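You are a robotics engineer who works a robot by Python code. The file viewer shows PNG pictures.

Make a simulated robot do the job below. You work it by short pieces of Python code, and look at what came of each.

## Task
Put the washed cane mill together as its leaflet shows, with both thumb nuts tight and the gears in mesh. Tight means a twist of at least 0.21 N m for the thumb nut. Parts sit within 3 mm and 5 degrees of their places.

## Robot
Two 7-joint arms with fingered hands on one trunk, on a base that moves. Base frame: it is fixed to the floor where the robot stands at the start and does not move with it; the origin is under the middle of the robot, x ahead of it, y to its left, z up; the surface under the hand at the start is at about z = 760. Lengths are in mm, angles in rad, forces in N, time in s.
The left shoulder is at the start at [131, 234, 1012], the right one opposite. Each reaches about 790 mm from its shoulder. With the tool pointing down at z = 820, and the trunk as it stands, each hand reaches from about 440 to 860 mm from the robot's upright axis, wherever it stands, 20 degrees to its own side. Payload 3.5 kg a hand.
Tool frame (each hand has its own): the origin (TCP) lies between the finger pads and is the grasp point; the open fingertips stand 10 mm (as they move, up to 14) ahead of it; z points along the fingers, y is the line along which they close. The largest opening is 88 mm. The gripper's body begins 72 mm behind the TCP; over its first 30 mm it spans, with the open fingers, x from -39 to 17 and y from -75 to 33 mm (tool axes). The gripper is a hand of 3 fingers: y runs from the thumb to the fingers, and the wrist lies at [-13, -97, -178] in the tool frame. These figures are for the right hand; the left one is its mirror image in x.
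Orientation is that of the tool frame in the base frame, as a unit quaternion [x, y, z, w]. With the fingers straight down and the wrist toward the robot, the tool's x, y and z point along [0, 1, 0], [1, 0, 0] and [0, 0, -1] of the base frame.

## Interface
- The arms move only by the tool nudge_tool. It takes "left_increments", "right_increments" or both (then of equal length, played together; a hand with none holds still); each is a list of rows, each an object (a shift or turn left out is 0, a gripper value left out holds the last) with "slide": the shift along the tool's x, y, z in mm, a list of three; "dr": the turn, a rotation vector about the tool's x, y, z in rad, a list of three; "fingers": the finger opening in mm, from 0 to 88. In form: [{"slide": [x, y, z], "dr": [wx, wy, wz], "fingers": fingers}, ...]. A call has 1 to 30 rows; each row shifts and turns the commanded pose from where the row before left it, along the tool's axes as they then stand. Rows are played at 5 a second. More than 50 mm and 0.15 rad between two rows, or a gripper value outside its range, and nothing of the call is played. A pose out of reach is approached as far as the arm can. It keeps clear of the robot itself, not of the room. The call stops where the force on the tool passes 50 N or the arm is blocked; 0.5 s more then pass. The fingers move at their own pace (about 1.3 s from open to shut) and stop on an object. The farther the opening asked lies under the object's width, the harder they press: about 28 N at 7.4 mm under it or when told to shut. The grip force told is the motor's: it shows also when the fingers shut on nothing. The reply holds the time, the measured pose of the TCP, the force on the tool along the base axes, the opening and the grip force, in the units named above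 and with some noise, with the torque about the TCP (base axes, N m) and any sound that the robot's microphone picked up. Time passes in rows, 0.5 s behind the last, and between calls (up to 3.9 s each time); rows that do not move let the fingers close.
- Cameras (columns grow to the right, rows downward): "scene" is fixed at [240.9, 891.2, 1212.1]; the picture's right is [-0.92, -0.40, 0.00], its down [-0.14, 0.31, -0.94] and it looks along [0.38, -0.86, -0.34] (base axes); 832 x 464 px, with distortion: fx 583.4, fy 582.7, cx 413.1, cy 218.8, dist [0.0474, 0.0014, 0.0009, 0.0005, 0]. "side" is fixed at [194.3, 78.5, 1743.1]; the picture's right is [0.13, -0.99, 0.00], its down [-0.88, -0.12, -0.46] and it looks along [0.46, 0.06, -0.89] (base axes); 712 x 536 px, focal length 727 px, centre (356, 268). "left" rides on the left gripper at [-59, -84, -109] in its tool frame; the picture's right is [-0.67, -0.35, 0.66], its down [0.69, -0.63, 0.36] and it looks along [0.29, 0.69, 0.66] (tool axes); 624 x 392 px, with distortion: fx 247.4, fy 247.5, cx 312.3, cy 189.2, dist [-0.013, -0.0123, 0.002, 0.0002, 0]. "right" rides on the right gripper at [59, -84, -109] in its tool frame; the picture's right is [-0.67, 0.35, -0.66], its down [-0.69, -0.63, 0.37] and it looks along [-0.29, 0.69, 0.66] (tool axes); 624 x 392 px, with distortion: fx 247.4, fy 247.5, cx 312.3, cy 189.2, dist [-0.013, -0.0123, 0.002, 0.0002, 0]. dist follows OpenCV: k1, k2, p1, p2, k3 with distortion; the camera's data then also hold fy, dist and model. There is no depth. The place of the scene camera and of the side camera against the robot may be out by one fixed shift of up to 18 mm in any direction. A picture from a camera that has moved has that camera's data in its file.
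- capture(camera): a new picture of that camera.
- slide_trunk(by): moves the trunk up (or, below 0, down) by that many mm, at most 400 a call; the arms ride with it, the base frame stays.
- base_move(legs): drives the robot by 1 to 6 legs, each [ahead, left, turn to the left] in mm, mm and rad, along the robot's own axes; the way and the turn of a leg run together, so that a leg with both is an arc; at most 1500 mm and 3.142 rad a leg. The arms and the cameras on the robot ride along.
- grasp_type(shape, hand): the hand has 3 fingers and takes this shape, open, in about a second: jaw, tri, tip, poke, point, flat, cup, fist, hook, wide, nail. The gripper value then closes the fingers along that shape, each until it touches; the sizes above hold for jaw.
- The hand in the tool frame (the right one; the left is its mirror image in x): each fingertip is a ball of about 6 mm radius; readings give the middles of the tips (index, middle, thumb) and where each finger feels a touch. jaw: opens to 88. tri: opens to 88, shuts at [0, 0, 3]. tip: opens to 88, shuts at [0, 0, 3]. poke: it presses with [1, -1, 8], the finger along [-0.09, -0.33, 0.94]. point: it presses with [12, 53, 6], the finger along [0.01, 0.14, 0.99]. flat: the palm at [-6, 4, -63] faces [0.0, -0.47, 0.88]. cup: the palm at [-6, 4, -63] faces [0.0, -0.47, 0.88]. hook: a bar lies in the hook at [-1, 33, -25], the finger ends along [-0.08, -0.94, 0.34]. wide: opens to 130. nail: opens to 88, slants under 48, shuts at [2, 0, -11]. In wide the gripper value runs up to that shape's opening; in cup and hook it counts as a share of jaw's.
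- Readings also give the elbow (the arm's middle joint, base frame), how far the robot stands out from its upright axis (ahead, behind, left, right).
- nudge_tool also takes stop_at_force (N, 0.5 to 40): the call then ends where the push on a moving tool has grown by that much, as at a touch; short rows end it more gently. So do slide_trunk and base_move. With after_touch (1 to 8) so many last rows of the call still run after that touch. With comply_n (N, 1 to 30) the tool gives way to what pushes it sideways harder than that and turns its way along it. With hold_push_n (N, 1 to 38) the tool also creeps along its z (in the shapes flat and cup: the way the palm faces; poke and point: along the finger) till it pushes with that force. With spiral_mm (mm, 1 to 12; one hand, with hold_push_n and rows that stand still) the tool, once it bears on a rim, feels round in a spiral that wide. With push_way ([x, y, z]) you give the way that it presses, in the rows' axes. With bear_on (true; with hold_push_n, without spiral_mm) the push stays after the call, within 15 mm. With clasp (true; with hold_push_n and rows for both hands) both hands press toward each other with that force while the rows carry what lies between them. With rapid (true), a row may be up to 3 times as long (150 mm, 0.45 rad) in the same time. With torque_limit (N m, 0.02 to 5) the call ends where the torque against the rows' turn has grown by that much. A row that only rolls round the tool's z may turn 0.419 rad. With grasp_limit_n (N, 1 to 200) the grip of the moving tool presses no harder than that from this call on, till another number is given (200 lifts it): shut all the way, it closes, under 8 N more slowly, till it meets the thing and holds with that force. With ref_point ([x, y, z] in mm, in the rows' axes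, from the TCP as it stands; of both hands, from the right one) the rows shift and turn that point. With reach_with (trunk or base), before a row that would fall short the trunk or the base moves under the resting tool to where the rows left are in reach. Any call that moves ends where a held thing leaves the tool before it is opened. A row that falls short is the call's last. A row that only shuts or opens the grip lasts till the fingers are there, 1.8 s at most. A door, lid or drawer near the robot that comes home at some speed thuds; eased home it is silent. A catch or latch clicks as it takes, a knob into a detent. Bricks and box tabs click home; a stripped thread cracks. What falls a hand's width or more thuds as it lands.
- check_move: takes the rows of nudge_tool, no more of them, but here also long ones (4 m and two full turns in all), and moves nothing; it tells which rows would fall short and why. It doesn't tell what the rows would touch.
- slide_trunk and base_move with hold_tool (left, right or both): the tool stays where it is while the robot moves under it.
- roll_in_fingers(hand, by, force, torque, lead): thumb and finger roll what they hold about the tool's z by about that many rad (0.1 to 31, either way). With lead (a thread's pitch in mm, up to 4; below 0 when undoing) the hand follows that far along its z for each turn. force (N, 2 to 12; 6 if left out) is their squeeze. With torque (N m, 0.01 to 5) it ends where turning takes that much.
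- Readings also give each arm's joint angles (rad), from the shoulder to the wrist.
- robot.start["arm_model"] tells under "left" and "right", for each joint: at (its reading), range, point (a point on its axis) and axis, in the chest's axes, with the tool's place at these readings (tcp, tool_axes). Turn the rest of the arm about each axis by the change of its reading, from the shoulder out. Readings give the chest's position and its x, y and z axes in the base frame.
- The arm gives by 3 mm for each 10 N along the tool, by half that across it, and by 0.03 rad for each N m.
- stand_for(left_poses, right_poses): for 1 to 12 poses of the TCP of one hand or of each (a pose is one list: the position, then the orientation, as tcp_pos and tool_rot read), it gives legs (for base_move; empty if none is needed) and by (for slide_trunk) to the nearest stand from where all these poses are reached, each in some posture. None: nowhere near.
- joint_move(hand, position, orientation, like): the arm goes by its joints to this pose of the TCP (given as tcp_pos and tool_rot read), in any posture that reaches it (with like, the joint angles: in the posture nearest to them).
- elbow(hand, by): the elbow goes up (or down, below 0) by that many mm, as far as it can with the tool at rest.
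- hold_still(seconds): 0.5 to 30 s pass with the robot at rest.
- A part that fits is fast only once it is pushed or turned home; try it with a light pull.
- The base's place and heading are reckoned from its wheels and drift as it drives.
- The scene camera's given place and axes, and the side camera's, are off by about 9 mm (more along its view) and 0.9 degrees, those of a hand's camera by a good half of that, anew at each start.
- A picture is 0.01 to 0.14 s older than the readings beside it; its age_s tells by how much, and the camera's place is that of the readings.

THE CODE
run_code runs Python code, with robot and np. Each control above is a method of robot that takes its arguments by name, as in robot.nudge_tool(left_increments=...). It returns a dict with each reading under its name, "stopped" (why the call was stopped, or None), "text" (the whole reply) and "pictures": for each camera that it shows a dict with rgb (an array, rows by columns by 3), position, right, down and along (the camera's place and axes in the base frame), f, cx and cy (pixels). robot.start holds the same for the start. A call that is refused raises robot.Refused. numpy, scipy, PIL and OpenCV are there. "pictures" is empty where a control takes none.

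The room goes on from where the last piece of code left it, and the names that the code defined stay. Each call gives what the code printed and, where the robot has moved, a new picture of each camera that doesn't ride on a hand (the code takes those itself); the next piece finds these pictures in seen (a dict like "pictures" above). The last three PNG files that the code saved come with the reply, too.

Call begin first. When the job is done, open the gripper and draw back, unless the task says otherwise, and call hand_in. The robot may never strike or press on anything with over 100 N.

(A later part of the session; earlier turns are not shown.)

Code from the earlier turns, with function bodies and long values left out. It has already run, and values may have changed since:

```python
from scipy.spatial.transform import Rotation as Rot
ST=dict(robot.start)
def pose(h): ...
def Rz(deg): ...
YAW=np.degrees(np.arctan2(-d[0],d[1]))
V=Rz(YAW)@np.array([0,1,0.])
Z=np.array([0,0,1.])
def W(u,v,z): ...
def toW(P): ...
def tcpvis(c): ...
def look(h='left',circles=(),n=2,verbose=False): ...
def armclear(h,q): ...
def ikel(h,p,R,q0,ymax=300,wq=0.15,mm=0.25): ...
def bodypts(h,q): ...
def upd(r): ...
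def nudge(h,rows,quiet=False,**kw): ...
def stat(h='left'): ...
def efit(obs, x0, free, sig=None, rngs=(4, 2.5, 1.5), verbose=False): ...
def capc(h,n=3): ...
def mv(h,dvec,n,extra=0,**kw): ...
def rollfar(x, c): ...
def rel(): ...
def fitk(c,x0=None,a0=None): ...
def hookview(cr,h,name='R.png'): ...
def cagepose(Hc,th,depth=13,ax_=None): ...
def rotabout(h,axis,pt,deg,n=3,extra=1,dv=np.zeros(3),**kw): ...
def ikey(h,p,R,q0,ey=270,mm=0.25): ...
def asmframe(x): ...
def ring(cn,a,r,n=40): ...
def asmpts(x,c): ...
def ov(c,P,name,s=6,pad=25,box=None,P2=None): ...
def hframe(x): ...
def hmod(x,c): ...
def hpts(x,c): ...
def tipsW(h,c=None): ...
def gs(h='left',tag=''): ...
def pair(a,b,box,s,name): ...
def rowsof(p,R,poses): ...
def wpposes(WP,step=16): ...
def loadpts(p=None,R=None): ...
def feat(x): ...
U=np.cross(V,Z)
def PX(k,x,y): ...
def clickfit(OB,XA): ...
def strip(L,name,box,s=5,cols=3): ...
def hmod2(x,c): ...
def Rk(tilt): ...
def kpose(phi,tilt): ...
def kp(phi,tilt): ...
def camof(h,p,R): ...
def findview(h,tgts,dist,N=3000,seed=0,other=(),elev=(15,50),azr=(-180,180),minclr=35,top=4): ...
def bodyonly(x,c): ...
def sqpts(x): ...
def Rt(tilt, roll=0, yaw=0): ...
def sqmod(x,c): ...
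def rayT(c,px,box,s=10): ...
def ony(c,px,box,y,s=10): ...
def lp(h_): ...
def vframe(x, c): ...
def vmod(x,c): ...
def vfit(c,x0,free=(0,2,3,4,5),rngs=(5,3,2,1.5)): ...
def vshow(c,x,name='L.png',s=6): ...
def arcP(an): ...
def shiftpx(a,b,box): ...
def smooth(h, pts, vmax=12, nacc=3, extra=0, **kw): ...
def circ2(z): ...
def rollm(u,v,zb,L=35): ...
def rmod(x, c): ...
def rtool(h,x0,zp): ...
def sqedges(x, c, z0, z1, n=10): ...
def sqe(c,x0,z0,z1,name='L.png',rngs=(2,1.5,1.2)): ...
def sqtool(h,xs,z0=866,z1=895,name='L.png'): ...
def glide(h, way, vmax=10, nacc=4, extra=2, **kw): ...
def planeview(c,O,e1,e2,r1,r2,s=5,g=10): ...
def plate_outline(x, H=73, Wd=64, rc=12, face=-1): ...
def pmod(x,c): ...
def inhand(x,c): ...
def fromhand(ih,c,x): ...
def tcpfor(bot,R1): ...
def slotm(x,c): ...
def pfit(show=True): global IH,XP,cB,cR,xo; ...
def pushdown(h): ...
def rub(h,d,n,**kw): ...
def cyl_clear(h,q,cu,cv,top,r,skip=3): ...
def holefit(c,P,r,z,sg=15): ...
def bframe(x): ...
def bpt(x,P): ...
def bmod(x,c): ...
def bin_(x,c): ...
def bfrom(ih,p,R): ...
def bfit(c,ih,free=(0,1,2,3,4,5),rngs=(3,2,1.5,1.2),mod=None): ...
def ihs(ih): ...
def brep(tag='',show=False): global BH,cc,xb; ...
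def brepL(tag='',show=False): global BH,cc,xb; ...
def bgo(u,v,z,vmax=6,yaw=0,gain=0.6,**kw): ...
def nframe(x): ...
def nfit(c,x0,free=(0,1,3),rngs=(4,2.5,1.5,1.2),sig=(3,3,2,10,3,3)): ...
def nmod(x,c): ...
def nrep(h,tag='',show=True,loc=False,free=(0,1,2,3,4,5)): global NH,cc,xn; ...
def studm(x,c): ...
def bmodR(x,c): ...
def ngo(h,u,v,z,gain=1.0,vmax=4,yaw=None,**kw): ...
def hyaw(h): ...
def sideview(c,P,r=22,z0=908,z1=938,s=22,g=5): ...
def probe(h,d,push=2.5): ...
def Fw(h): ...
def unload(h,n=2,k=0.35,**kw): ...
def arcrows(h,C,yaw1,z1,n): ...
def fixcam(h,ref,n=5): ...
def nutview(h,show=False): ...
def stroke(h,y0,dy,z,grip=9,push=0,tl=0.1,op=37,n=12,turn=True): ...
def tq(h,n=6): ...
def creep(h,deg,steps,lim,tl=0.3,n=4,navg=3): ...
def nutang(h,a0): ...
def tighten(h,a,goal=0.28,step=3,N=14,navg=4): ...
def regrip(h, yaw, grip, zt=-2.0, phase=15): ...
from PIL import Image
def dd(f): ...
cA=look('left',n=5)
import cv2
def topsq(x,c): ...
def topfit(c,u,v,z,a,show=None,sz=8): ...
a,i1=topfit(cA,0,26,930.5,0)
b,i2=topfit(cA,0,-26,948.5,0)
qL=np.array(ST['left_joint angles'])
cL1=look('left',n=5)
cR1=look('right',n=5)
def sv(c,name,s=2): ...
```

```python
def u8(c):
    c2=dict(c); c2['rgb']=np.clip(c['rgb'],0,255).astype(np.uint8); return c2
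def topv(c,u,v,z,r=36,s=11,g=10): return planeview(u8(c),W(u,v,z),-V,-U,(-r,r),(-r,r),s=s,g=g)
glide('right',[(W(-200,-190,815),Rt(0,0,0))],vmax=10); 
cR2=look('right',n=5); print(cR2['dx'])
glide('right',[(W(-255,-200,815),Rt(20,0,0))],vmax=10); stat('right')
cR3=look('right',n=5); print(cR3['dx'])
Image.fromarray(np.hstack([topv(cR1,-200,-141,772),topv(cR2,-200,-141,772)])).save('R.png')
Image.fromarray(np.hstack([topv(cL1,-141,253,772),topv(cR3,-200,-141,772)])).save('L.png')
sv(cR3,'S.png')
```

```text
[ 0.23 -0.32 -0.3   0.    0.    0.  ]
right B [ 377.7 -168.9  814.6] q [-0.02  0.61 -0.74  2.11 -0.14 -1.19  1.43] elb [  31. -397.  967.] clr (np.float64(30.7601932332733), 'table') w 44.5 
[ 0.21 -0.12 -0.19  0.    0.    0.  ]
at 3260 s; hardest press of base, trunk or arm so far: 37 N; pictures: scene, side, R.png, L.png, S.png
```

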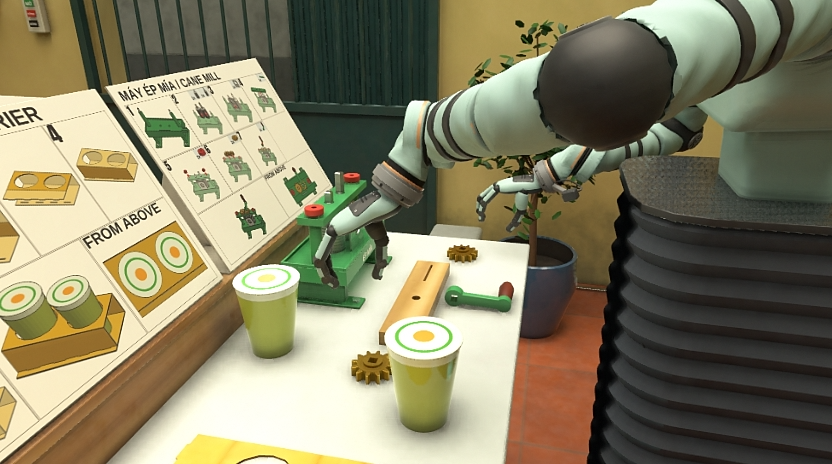

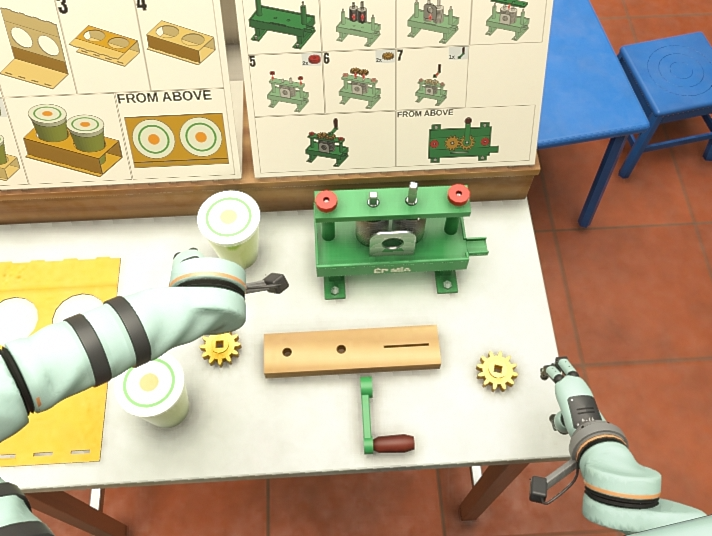

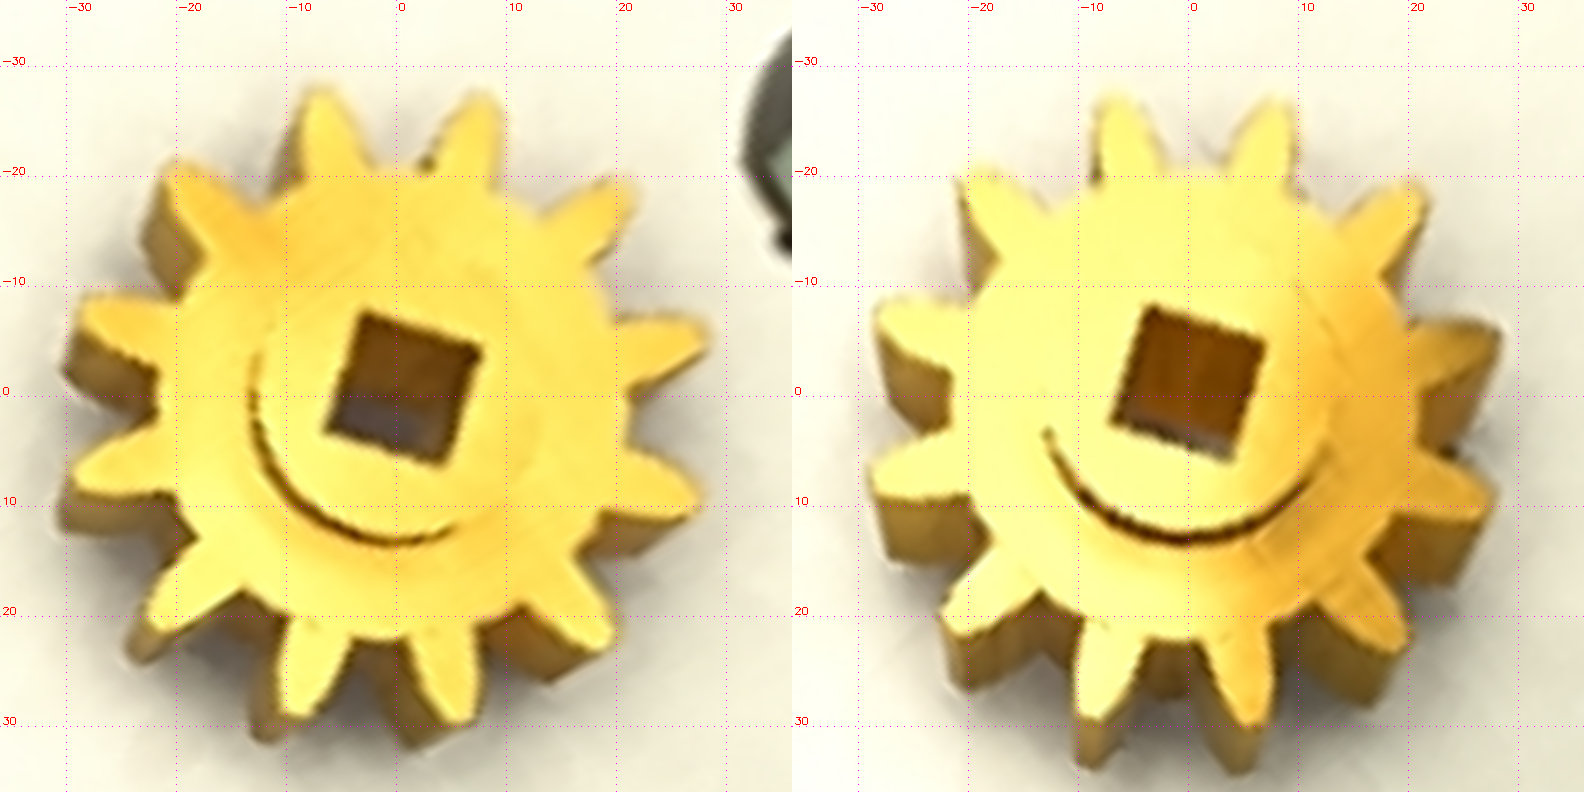

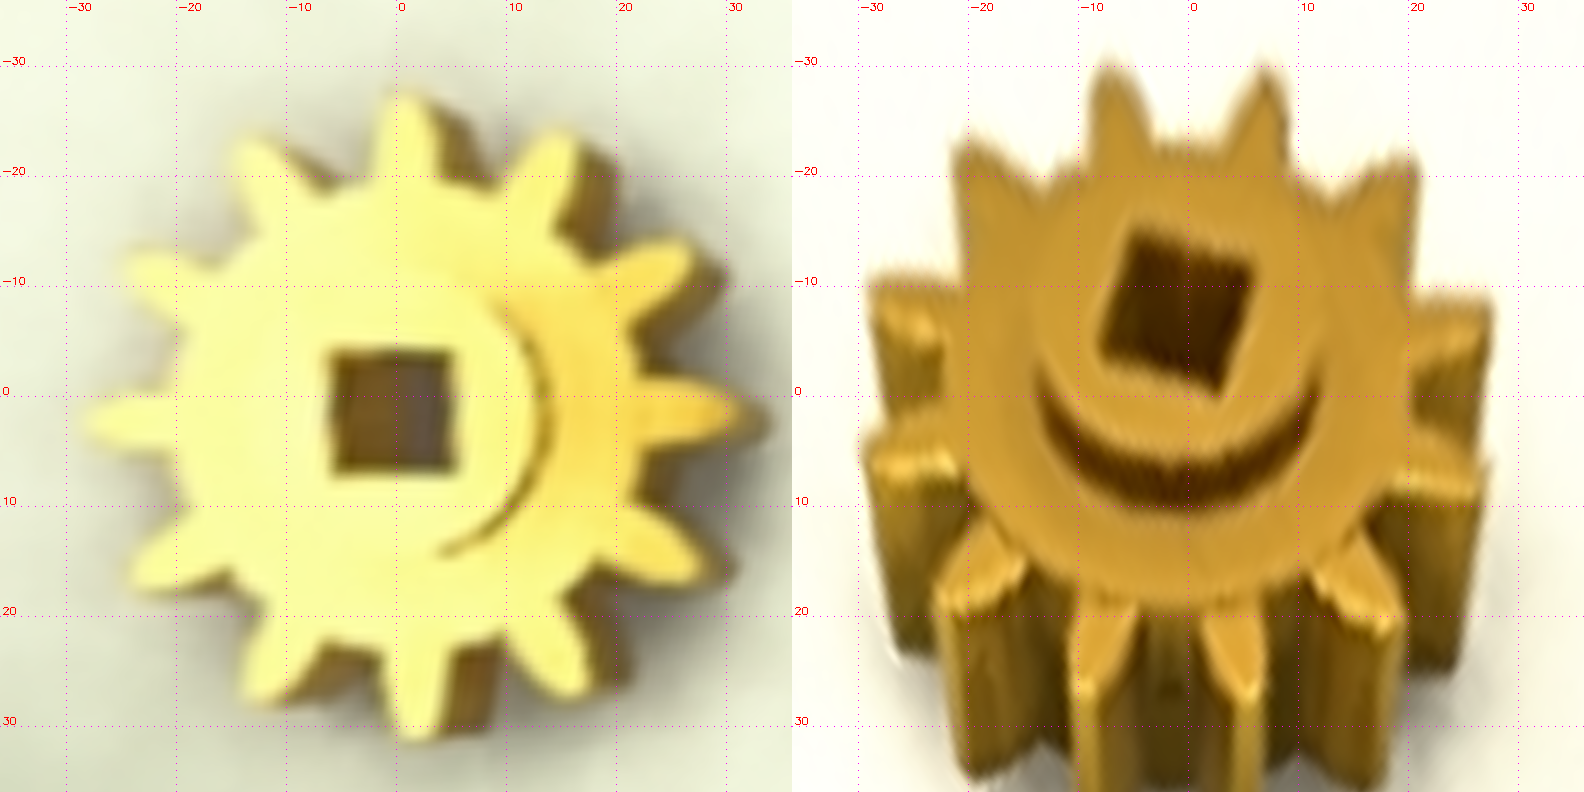

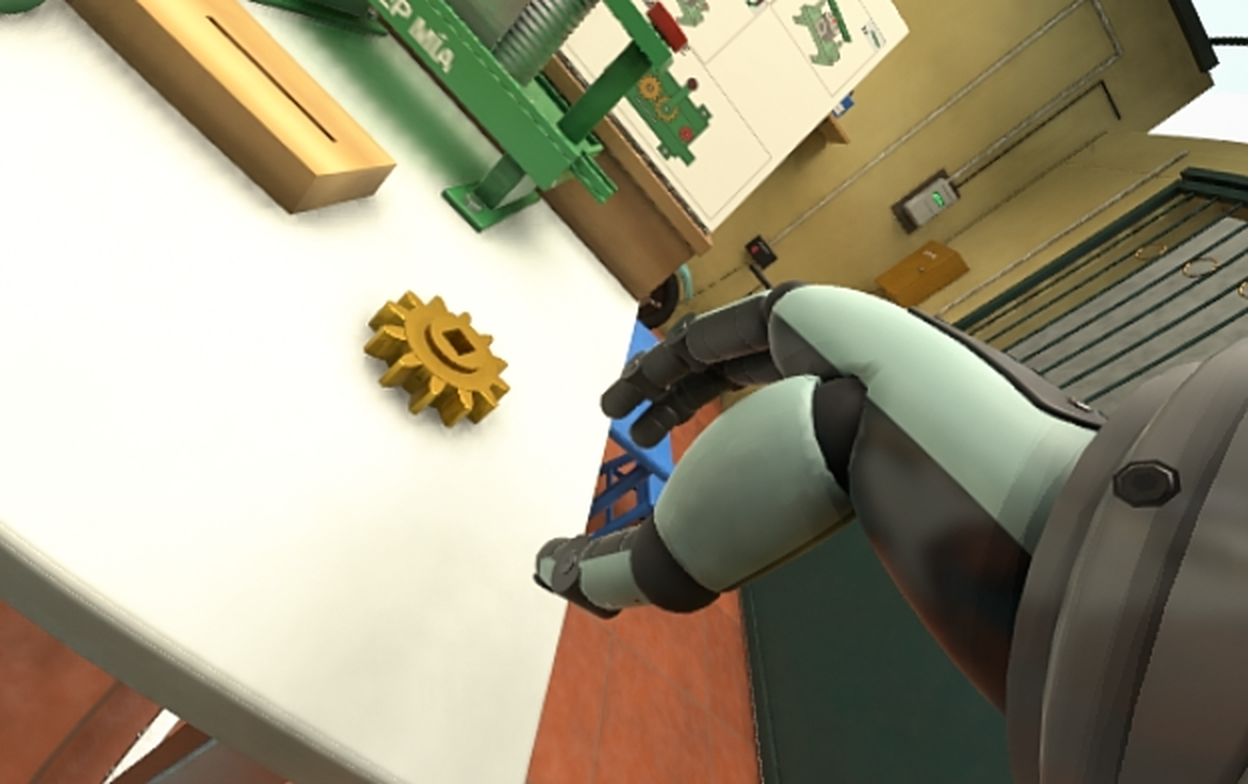

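```python
glide('right',[(W(-200,-170,860),Rt(0,0,0))],vmax=10)
ims=[]
for sh in ('tip','nail','jaw'):
    upd(robot.grasp_type(shape=sh,hand='right'))
    for w in (70,47):
        nudge('right',[{'fingers':w},{},{}],quiet=True)
        print(sh,w,ST['right_grip_width'],ST['right_fingertips'])
    c=capc('right',2); ims.append(np.clip(c['rgb'],0,255).astype(np.uint8)[120:330,240:480])
Image.fromarray(np.hstack(ims)).resize((720*2,210*2),Image.LANCZOS).save('R.png')
```

```text
tip 70 71.6 [[0.1, 40.9, 3.6], [-8.7, -3.0, -40.2], [0.1, -40.8, 3.3]]
tip 47 48.0 [[0.3, 30.4, 3.9], [-8.2, -3.3, -40.0], [0.1, -29.5, 2.8]]
nail 70 76.1 [[1.9, 6.9, 4.6], [-7.7, -1.4, -49.1], [2.2, -9.9, 0.4]]
nail 47 48.3 [[-0.5, 29.5, -10.2], [-7.9, -3.1, -40.9], [0.7, -30.1, -10.5]]
jaw 70 70.2 [[5.0, 40.2, 3.2], [-9.9, 40.9, 3.2], [0.1, -41.8, 2.6]]
jaw 47 46.1 [[4.4, 28.4, 3.1], [-10.3, 28.8, 3.8], [-0.6, -30.0, 2.0]]
at 3279 s; hardest press of base, trunk or arm so far: 37 N; pictures: scene, side, R.png
```

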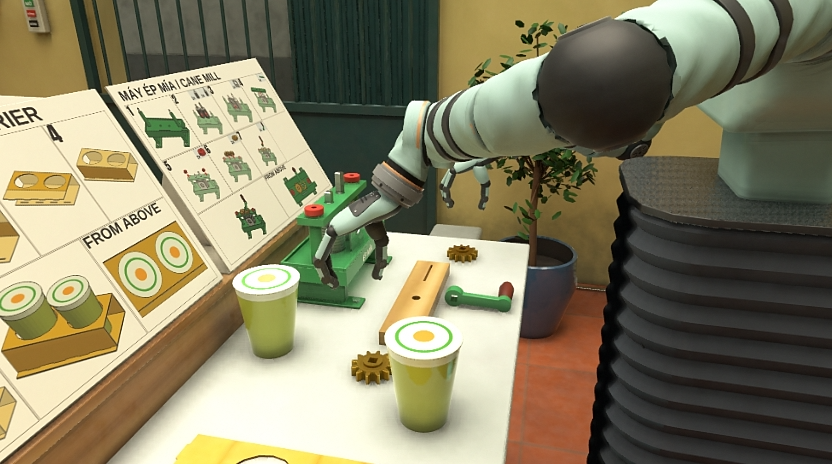

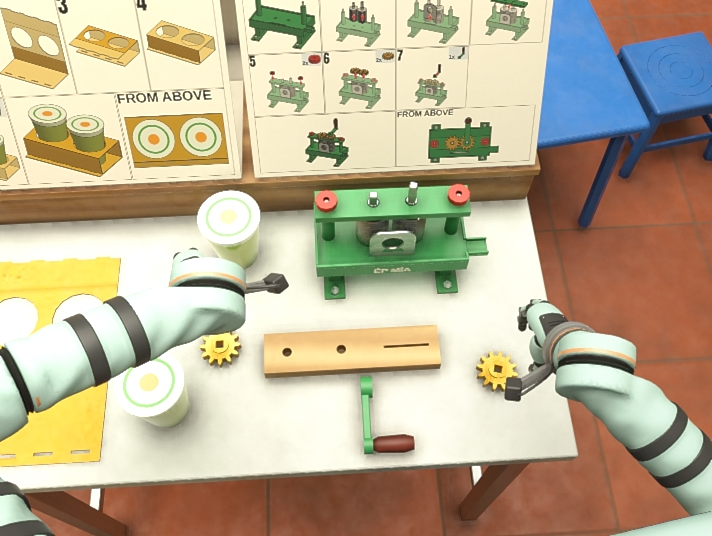

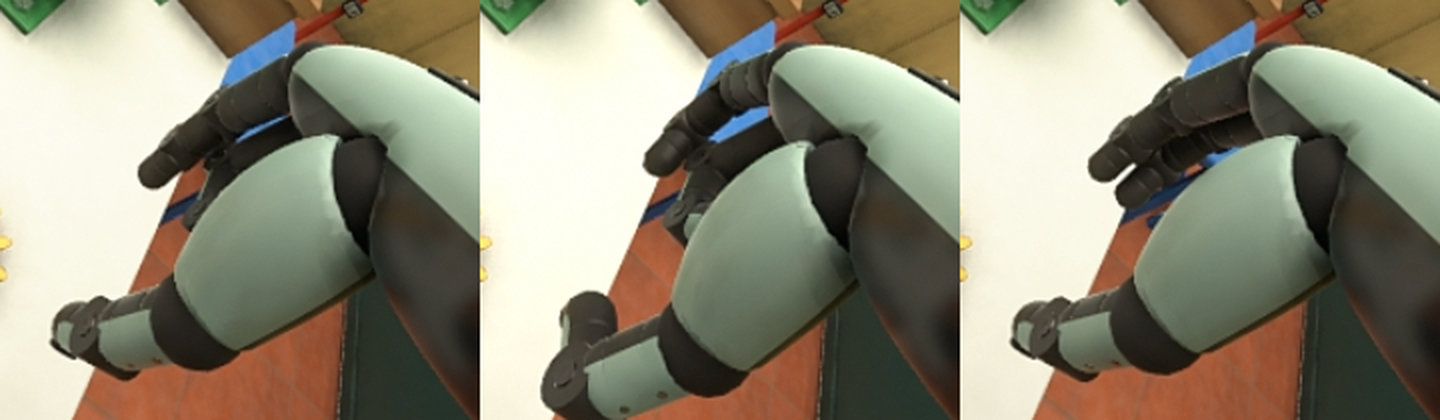

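```python
for f in (bframe,bpt,bin_,bfrom,bfit,ihs,efit,ov,look,tcpvis): dd(f)
```

```text
bframe : Rz + NULL YAW x 3 binary_subscr + ()1 Rot .from_euler + NULL|self 'y' x 4 binary_subscr True ('degrees',) call_kw .as_matrix + NULL|self ()0 @ Rot .from_euler + NULL|self 'x' x 5 binary_subscr True ('degrees',) call_kw .as_matrix + NULL|self ()0 @ =>Rm; W + NULL x None 3 binary_slice call_function_ex Rm build_tuple return_value

bpt : bframe + NULL x ()1 unpack_sequence =>O, Rm; O np .atleast_2d + NULL|self P ()1 Rm .T @ + return_value

bin_ : tcpvis + NULL c ()1 unpack_sequence =>p, R; bframe + NULL x ()1 unpack_sequence =>O, Rm; R .T O, p - @ R .T Rm @ build_tuple return_value

bfrom : Rot .from_matrix + NULL|self Rz + NULL YAW unary_negative ()1 R @ ih 1 binary_subscr @ ()1 .as_euler + NULL|self 'ZYX' True ('degrees',) call_kw =>e; np .r_ toW + NULL p, R ih 0 binary_subscr @ + ()1 e build_tuple binary_subscr return_value

bfit : efit + NULL c, mod to_bool pop_jump_if_true bmod build_tuple build_list bfrom + NULL ih build_list tcpvis + NULL c ()1 list_extend INTRINSIC_LIST_TO_TUPLE call_function_ex list + NULL free ()1 build_list (3, 3, 3, 3, 3, 3) list_extend rngs ('sig', 'rngs') call_kw unpack_sequence =>x, E; x bin_ + NULL x, c ()2 len + NULL E 0 binary_subscr ()1 build_tuple return_value

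ihs : np .r_ ih 0 binary_subscr Rot .from_matrix + NULL|self RW + NULL 0 ()1 .T Rz + NULL YAW ()1 @ ()1 .inv + NULL|self ()0 .__mul__ + NULL|self Rot .from_matrix + NULL|self ih 1 binary_subscr ()1 ()1 .as_euler + NULL|self 'ZYX' True ('degrees',) call_kw build_tuple binary_subscr .round + NULL|self 1 ()1 return_value

efit : np .array + NULL|self x0 float ()2 =>x; x .copy + NULL|self ()0 =>x0; list + NULL free ()1 =>free; rngs get_iter for_iter =>rg; build_list =>M; obs get_iter for_iter unpack_sequence =>c, mod; build_list =>m; mod x c ()2 get_iter for_iter unpack_sequence =>pts, ch; =>sg; proj + NULL c, pts ()2 =>uv; np .gradient + NULL|self uv 0 ('axis',) call_kw =>tn, tn; np .linalg .norm + NULL|self tn 1 ('axis',) call_kw None None build_slice None build_tuple binary_subscr 1e-09 + /= =>tn; np .c_ tn None None build_slice 1 build_tuple binary_subscr unary_negative tn None None build_slice 0 build_tuple binary_subscr build_tuple binary_subscr =>nn; np .arange + NULL|self rg unary_negative 0.6 - rg 0.61 + 0.1 ()3 =>ts; uv None None build_slice None None None build_slice build_tuple binary_subscr ts None None None build_slice None build_tuple binary_subscr nn None None build_slice None None None build_slice build_tuple binary_subscr * + =>S; ch .ndim 2 bool(==) pop_jump_if_fals map_coordinates + NULL ch S (Ellipsis, 1) binary_subscr S (Ellipsis, 0) binary_subscr build_list 3 'nearest' ('order', 'mode') call_kw =>prof; np .abs + NULL|self prof None None build_slice 12 None build_slice build_tuple binary_subscr prof None None build_slice None -12 build_slice build_tuple binary_subscr - ()1 =>g; jump_forward np .stack + NULL|self range + NULL 3 ()1 get_iter k swap build_list swap get_iter for_iter =>k; map_coordinates + NULL ch Ellipsis k build_tuple binary_subscr S (Ellipsis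, 1) binary_subscr S (Ellipsis, 0) binary_subscr build_list 3 'nearest' ('order', 'mode') call_kw list_append jump_backward end_for swap =>k; -1 ()2 =>prof; np .linalg .norm + NULL|self prof None None build_slice 12 None build_slice build_tuple binary_subscr prof None None build_slice None -12 build_slice build_tuple binary_subscr - -1 ('axis',) call_kw =>g; g .argmax + NULL|self 1 ()1 =>k; g .max + NULL|self 1 ()1 =>st; ts 6 -6 binary_slice k binary_subscr =>t; k 0 > k g .shape 1 binary_subscr 1 - < & st sg > & =>ok; m .append + NULL|self uv t None None build_slice None build_tuple binary_subscr nn * + nn ok build_tuple ()1 jump_backward end_for M .append + NULL|self m ()1 jump_backward end_for M free obs sig x x0 build_tuple <code> make_function closure =>res; least_squares + NULL res x free binary_subscr 'soft_l1' 0.3 1.0 ('loss', 'f_scale', 'x_scale') call_kw =>s; s .x x free =>; jump_backward end_for res s .x ()1 =>r; M get_iter m e nn ok swap build_list swap get_iter for_iter =>m; np .vstack + NULL|self m get_iter e nn ok swap build_list swap get_iter for_iter unpack_sequence =>e; =>nn; =>ok; e ok binary_subscr list_append jump_backward end_for swap =>ok; =>nn; =>e; ()1 list_append jump_backward end_for =>E; =>nn; =>e; =>m; =>ok; verbose to_bool pop_jump_if_fals print + NULL 'n' len + NULL r ()1 'med' np .round + NULL|self np .median + NULL|self np .abs + NULL|self r ()1 ()1 2 ()2 ()4 x E build_tuple return_value swap swap =>k; reraise swap swap =>ok; =>nn; =>e; reraise swap swap =>ok; =>nn; =>e; =>m; reraise

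ov : proj + NULL c, P ()2 =>uv; box pop_jump_if_not_ tuple + NULL <code> make_function np .r_ np .maximum + NULL|self uv .min + NULL|self 0 ()1 pad - 0 ()2 np .minimum + NULL|self uv .max + NULL|self 0 ()1 pad + c 'rgb' binary_subscr .shape 1 None -1 build_slice binary_subscr ()2 build_tuple binary_subscr get_iter ()0 ()1 =>box; min + NULL s 1800 box 2 binary_subscr box 0 binary_subscr - // 1500 box 3 binary_subscr box 1 binary_subscr - // ()3 =>s; Image .fromarray + NULL|self np .clip + NULL|self c 'rgb' binary_subscr 0 255 ()3 .astype + NULL|self np .uint8 ()1 ()1 .crop + NULL|self box ()1 =>im, im; .resize + NULL|self im .width s * im .height s * build_tuple Image .BICUBIC ()2 =>im; ImageDraw .Draw im ()1 =>d; P (255, 0, 255) build_tuple P2 (0, 255, 255) build_tuple build_tuple get_iter for_iter unpack_sequence =>PP, col; PP pop_jump_if_not_ jump_backward proj + NULL c, PP ()2 box None 2 binary_slice - 0.5 + s * get_iter for_iter =>u, d; .ellipse + NULL|self u 0 binary_subscr 1.5 - u 1 binary_subscr 1.5 - u 0 binary_subscr 1.5 + u 1 binary_subscr 1.5 + build_list col ('fill',) call_kw jump_backward end_for jump_backward end_for im .save + NULL|self name ()1 box return_value

look : locate + NULL capm + NULL h, n ()2 circles, verbose ('circles', 'verbose') call_kw =>c; tcpvis + NULL c ()1 c 'tv' =>; c return_value

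tcpvis : c 'cam' binary_subscr =>h; corr + NULL TN0 h binary_subscr M0 h binary_subscr None None build_slice 0 build_tuple binary_subscr M0 h binary_subscr None None build_slice 1 build_tuple binary_subscr M0 h binary_subscr None None build_slice 2 build_tuple binary_subscr ('position', 'right', 'down', 'along') build_const_key_map XM h binary_subscr ()2 =>n; orth + NULL camR + NULL c ()1 .T camR + NULL n ()1 @ ()1 =>R, c; 'position' binary_subscr R, n 'position' binary_subscr @ - R build_tuple return_value
at 3279 s; hardest press of base, trunk or arm so far: 37 N; pictures: none, as the robot has not moved
```

```python
GP=np.array([11.6,12.7,4.0,21.3,2.9,2.6,1.7,29.4,1.5,18.0]) # hole, hub r, hub h, root r, half widths at 22.8,25,27.5, tip r, tooth drop, total h
def gparts(G):
    a,rh,hh,rr,w1,w2,w3,rt,dz,H=G
    out=[]
    for k in range(4):
        Rk_=Rz(90*k)
        out.append(('hole',np.array([Rk_@np.array([a/2,t*a/2,0]) for t in np.linspace(-.7,.7,7)])))
    for k in range(12):
        Rk_=Rz(30*k)
        for s in (1,-1):
            out.append(('flank',np.array([Rk_@np.array([r,s*w,-hh-dz]) for r,w in ((23.2,w1),(25,w2),(27.3,w3))]),Rk_@np.array([0.2,s,0])))
        out.append(('root',np.array([[rr*np.cos(t),rr*np.sin(t),-hh] for t in np.radians(30*k+15+np.array([-3,0,3.]))]),Rz(30*k+15)@np.array([1,0,0.])))
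    return out
def gmod(x,c,G=None,use=('hole','flank','root','hub')):
    G=(x[6:16] if len(x)>6 else GP) if G is None else G
    O,Rm=bframe(x); im=c['rgb'].astype(float); cam=Rm.T@(np.array(c['position'])-O)
    out=[]
    for it in gparts(G):
        if it[0] not in use: continue
        out.append((O+it[1]@Rm.T,im,10))
    if 'hub' in use:
        a0=np.arctan2(cam[1],cam[0]); t=a0+np.radians(np.linspace(-60,60,11))
        if np.hypot(cam[0],cam[1])/cam[2]>0.8:
            out.append((O+np.c_[G[1]*np.cos(t),G[1]*np.sin(t),0*t]@Rm.T,im,10))
            out.append((O+np.c_[G[1]*np.cos(t),G[1]*np.sin(t),0*t-G[2]]@Rm.T,im,10))
    return out
x0=np.r_[-200.7,-140.5,777.5,-16,0,0,GP]
obs=[(c,gmod) for c in (cR1,cR2,cR3)]
x,E=efit(obs,x0,[0,1,2,3],rngs=(2,1.5,1.0),verbose=True); print(x.round(2))
x,E=efit(obs,x,[0,1,2,3,6,7,8,9,10,11,12,14],rngs=(1.5,1.0,1.0),verbose=True); print(x.round(2))
def gdraw(c,x,name,s=10,pad=8):
    P=np.vstack([m[0] for m in gmod(x,c)])
    G=x[6:16] if len(x)>6 else GP
    P2=bpt(x,np.array([[G[7]*np.cos(t),G[7]*np.sin(t),-G[9]] for t in np.radians(np.arange(12)*30)]))
    ov(c,P,name,s=s,pad=pad+10,P2=P2)
gdraw(cR3,x,'R.png'); gdraw(cR2,x,'L.png'); XG2=x.copy()
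```

```text
n 372 med 0.39
[-201.52 -140.17  778.49  -17.34    0.      0.     11.6    12.7     4.     21.3     2.9     2.6     1.7    29.4     1.5    18.  ]
n 390 med 0.21
[-201.68 -140.1   777.99  -17.5     0.      0.     11.34   12.59    3.56   21.09    2.82    2.65    1.9    29.4     0.71   18.  ]
at 3279 s; hardest press of base, trunk or arm so far: 37 N; pictures: R.png, L.png
```

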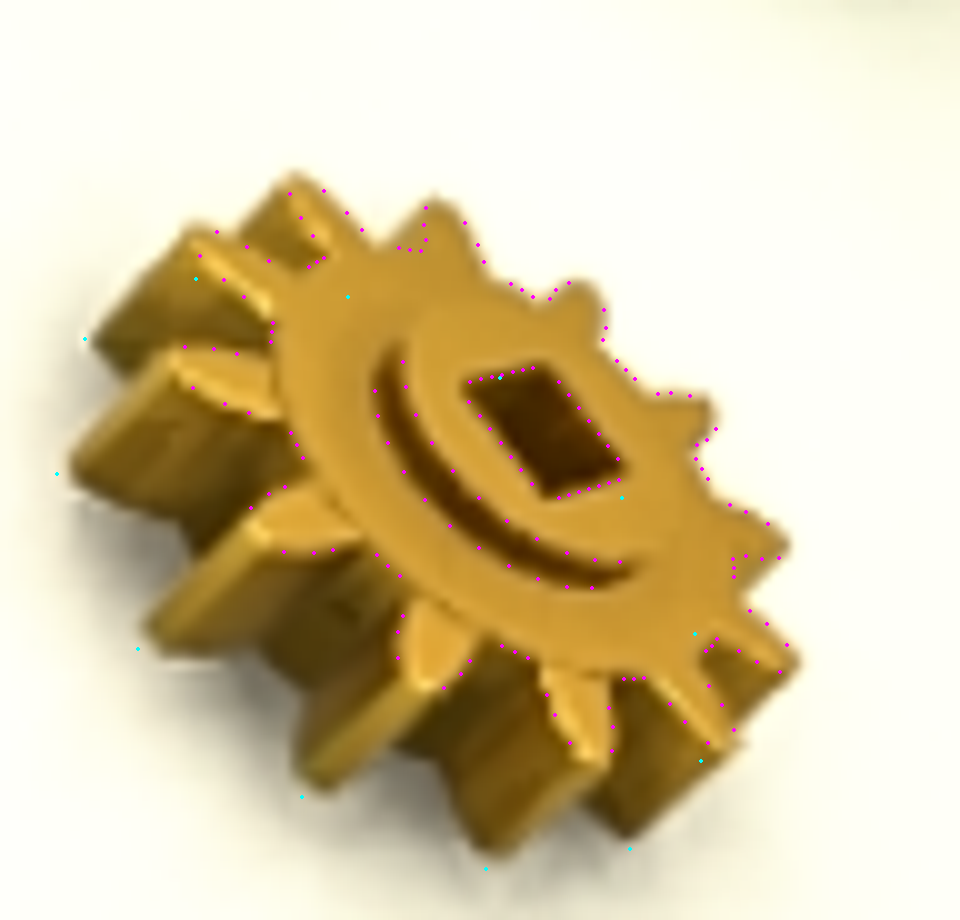

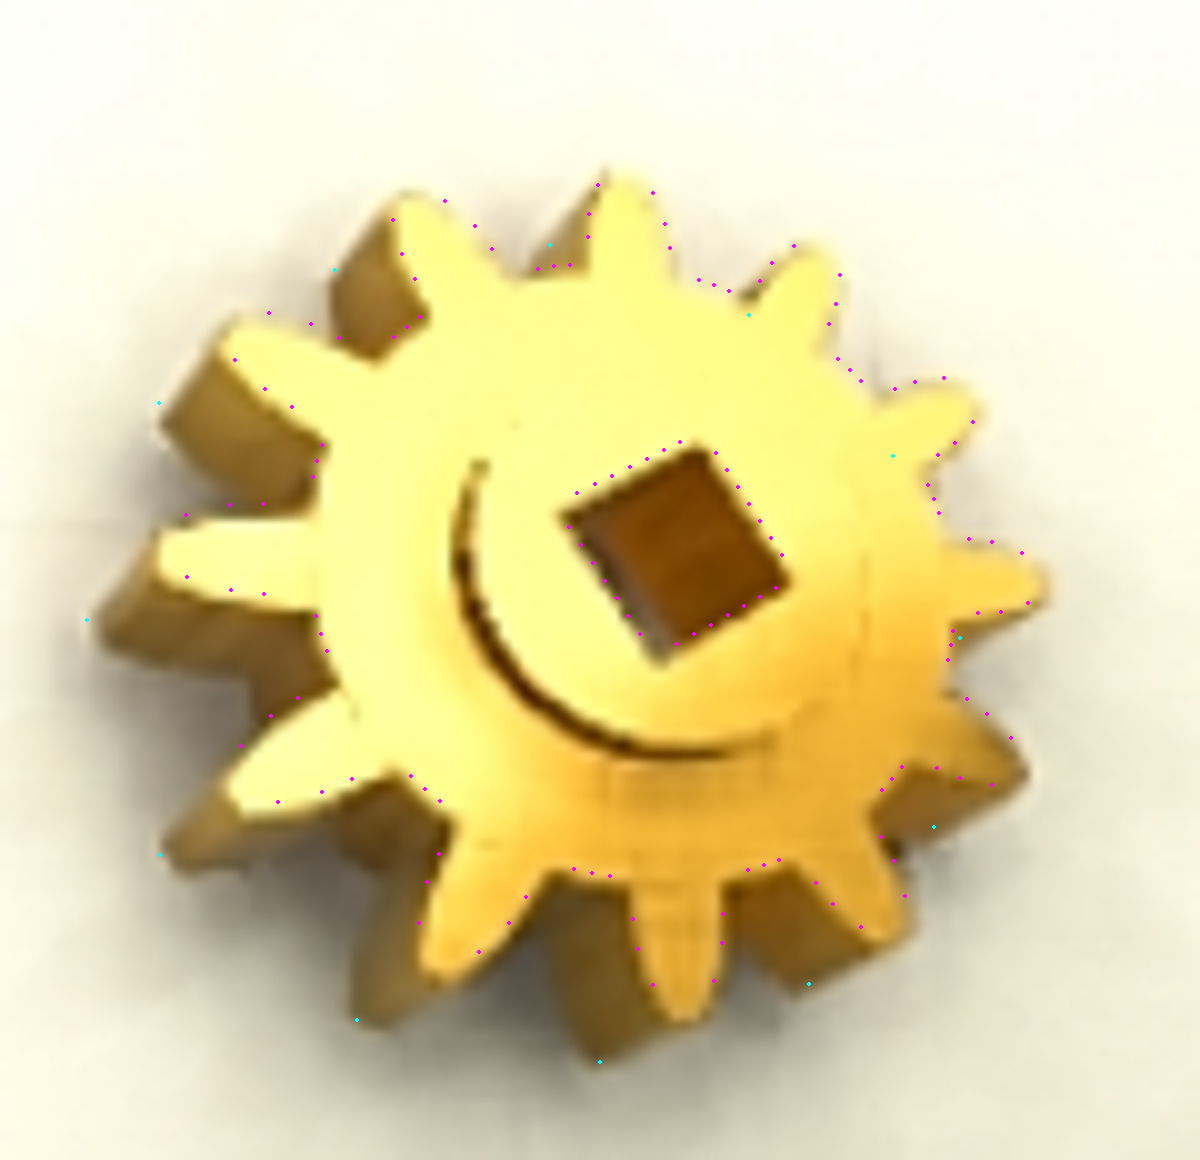

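```python
GP=XG2[6:16].copy(); GP[9]=17.6
upd(robot.grasp_type(shape='tip',hand='right'))
nudge('right',[{'fingers':70},{},{}],quiet=True)
def gview(h,x0,free=(0,1,3),n=3,rngs=(3,2,1.2,1.0),show=None):
    c=look(h,n=n)
    x,E=efit([(c,gmod)],np.array(x0[:6],float),list(free),rngs=rngs)
    p,R=c['tv']; t=R.T@(W(*x[:3])-p)
    if show: gdraw(c,x,show)
    return x,t,len(E[0]),c
glide('right',[(W(-201.7,-140.1,800),Rt(0,0,-2.5))],vmax=10); print(ST['stopped'])
x,t,n_,c=gview('right',XG2,show='R.png'); print(x.round(1),t.round(1),n_,hyaw('right'))
e=Rot.from_matrix(Rt(0,0,0).T@c['tv'][1]).as_rotvec(degrees=True); print(e)
```

```text
None
[-200.4 -140.2  778.   -17.3    0.     0. ] [-0.5 -0.5 23.8] 124 -2.598413281391955
[ 0.56 -0.4   2.66]
at 3284 s; hardest press of base, trunk or arm so far: 37 N; pictures: scene, side, R.png
```

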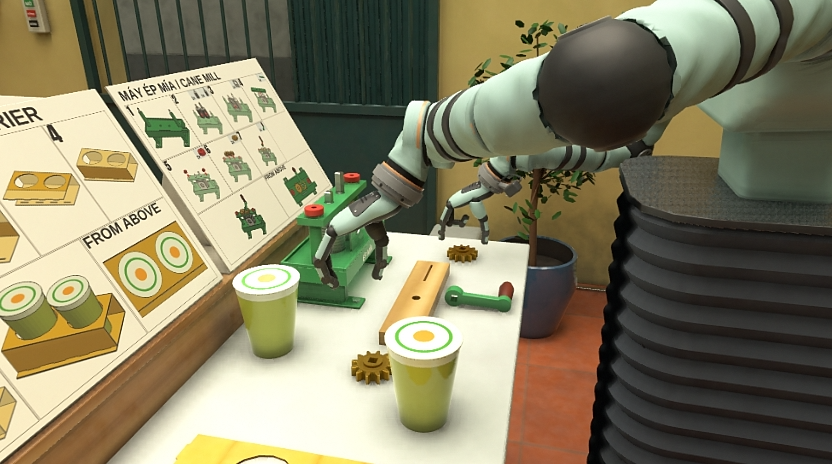

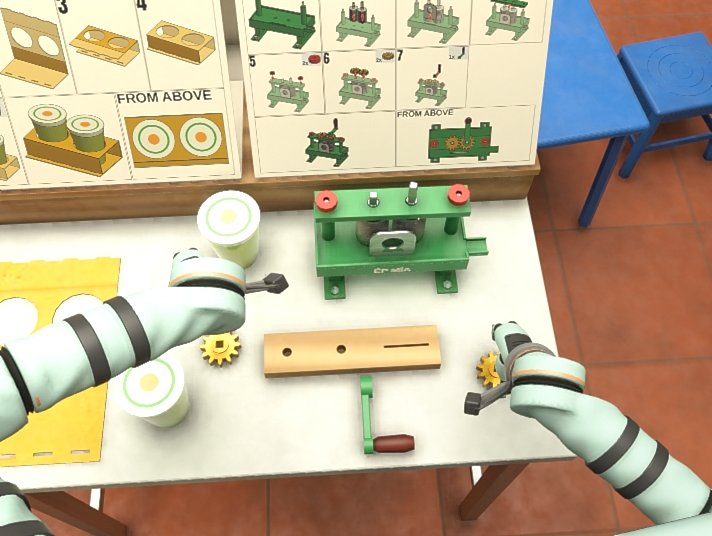

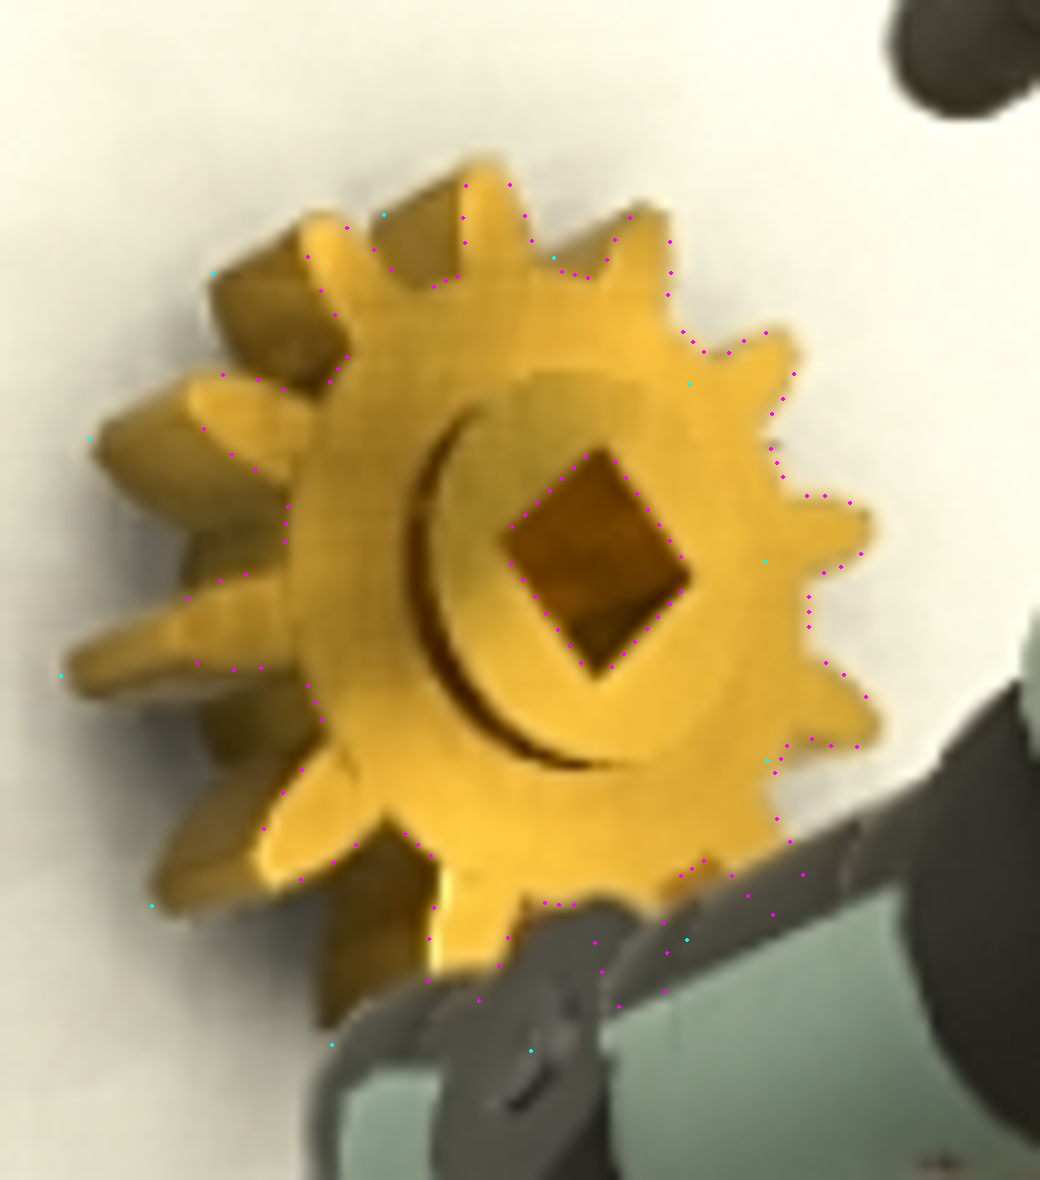

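```python
p,R=pose('right')
d=R@np.array([t[0],t[1],0])
glide('right',[(p+d-Z*22,R)],vmax=6,stop_at_force=3); print(ST['stopped'])
if not ST['stopped']:
    mv('right',-Z*12,8,extra=1,stop_at_force=1.5); print(ST['stopped'],toW(pose('right')[0]),Fw('right'))
    mv('right',Z*1.5,1,extra=3)
print(toW(pose('right')[0]),Fw('right'),ST['right_fingertips'])
x,t,n_,c=gview('right',x,show='R.png'); print(x.round(1),t.round(1),n_,hyaw('right'))
```

```text
None
stopped in row 9 (right hand): the force on the tool changed by as much as was asked; the commanded pose now lies on the row's line, as far along as the tool got [-201.84 -141.08  768.9 ] [ 0.42 -0.17 -0.14]
[-200.75 -140.82  770.8 ] [ 0.03 -0.33  0.4 ] [[0.7, 41.5, 2.7], [-7.2, -3.2, -39.2], [-0.2, -41.0, 1.8]]
[-202.7 -140.3  778.   -17.2    0.     0. ] [ 1.2 -0.4 -6.7] 127 -2.5978575903078043
at 3289 s; hardest press of base, trunk or arm so far: 37 N; pictures: scene, side, R.png
```

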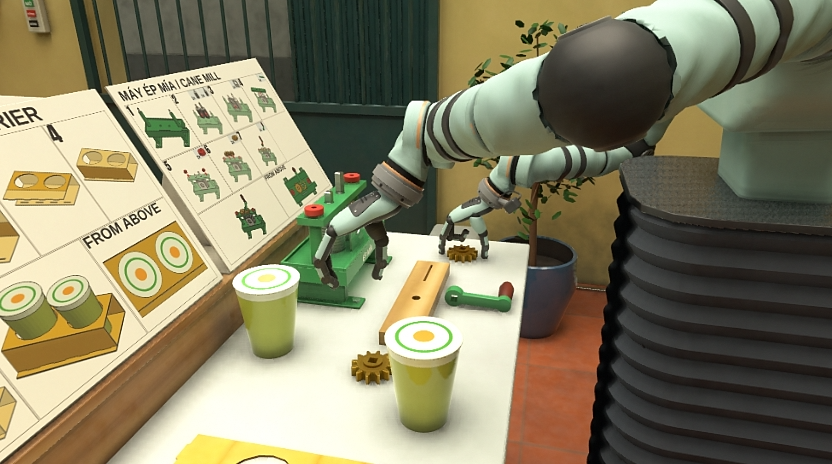

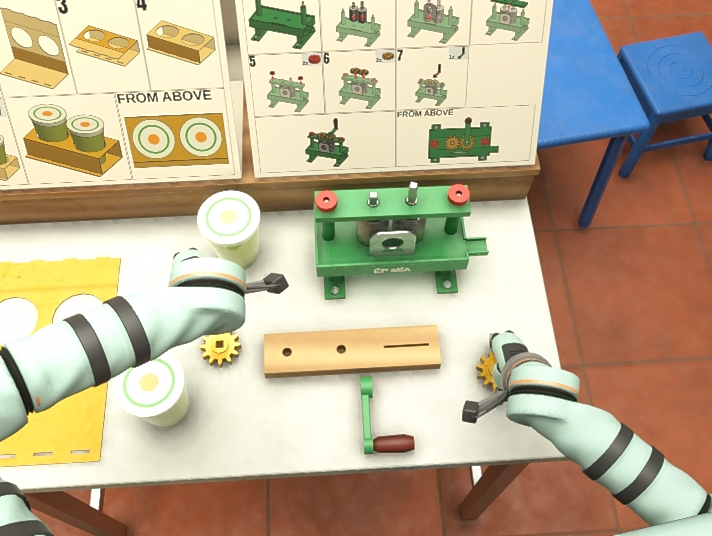

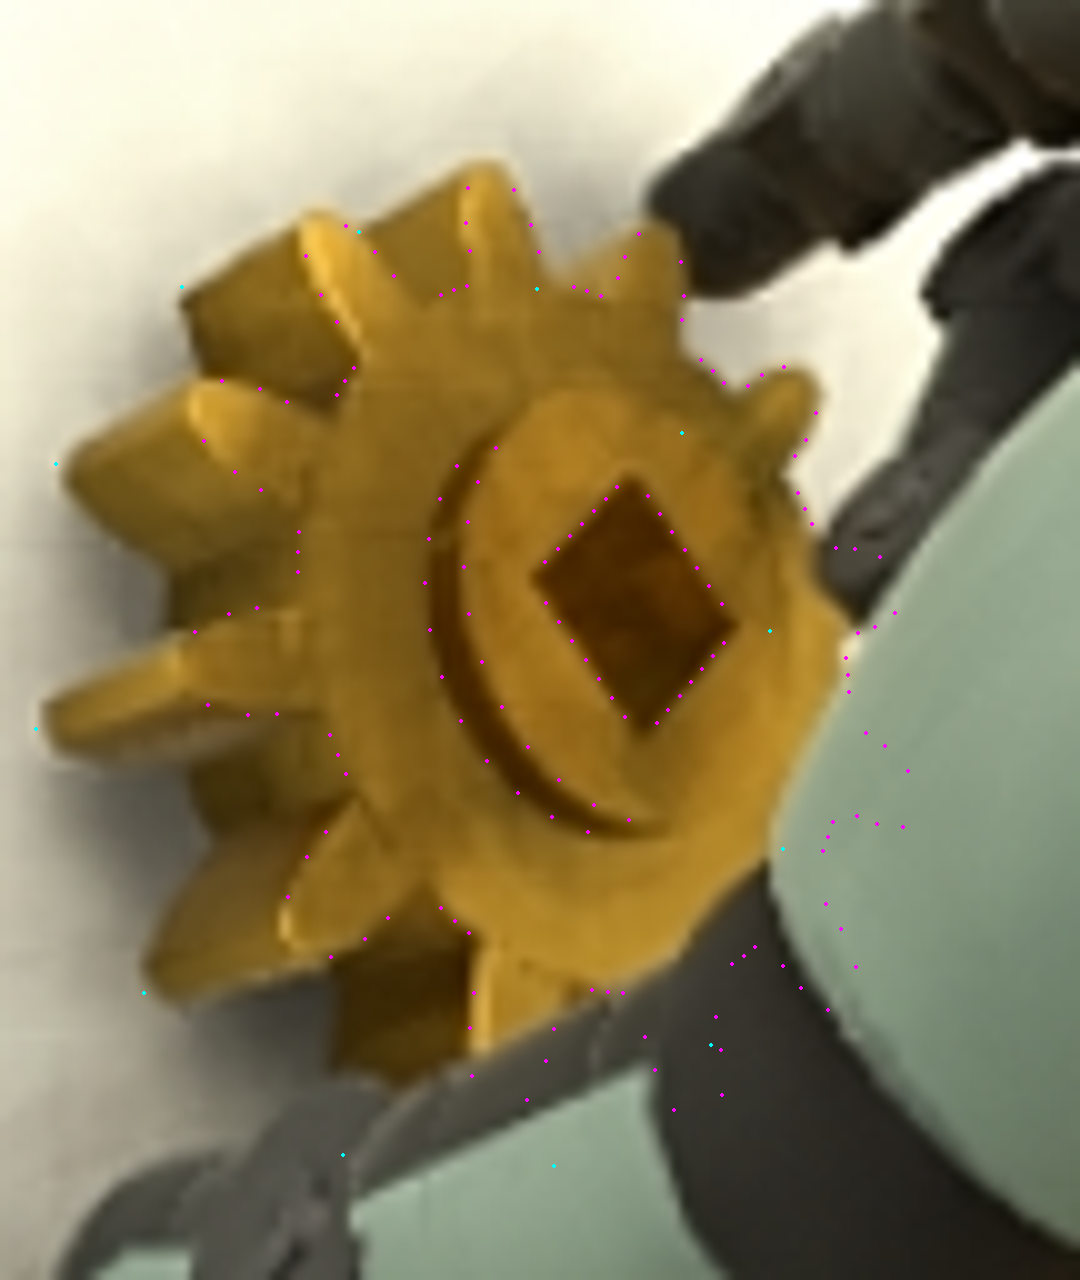

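```python
nudge('right',[{'slide':[0.8,0,0]},{}],quiet=True)
nudge('right',[{'fingers':0},{},{},{}],grasp_limit_n=14); gs('right')
x,t,n_,c=gview('right',x); print(x.round(1),t.round(1),n_)
ihG0=bin_(x,c); print(ihs(ihG0))
mv('right',Z*12,4,extra=4); gs('right'); print(ST['stopped'])
c=look('right',n=4)
x,ihG,n_=bfit(c,ihG0,mod=gmod); print(x.round(1),ihs(ihG),n_); gdraw(c,x,'R.png')
```

```text
right t=3292.1 p [567.04 -70.83 770.7 ] yaw/pitch/roll [ 7.75  0.35 -0.29] F [-0.68  0.43  1.3 ] T [0.03 0.03 0.  ] w 37.4 gf 6.3  
 z 770.7 w 37.4 gf 6.3 [[0.2, 25.2, 3.9], [-6.9, -2.4, -48.9], [0.1, -26.7, 3.5]] [[0.0, 24.5, 4.0], None, [0.4, -24.4, 3.0]] [0.2 0.1 0.4] 
[-201.4 -139.1  778.   -17.9    0.     0. ] [ 1.5 -0.6 -6.4] 117
[  1.5  -0.6  -6.4 -15.4  -0.4   0.5]
 z 783.0 w 36.3 gf 14.4 [[0.2, 25.2, 3.9], [-6.9, -2.4, -48.9], [0.0, -25.3, 1.5]] [[-0.1, 23.9, 4.4], None, [0.5, -23.5, 2.2]] [ 0.  -0.1 -2.4] 
None
[-200.3 -138.9  788.9  -18.    -0.1   -1.6] [  1.7   0.1  -6.2 -15.3  -0.6  -1.2] 116
at 3294 s; hardest press of base, trunk or arm so far: 37 N; pictures: scene, side, R.png
```

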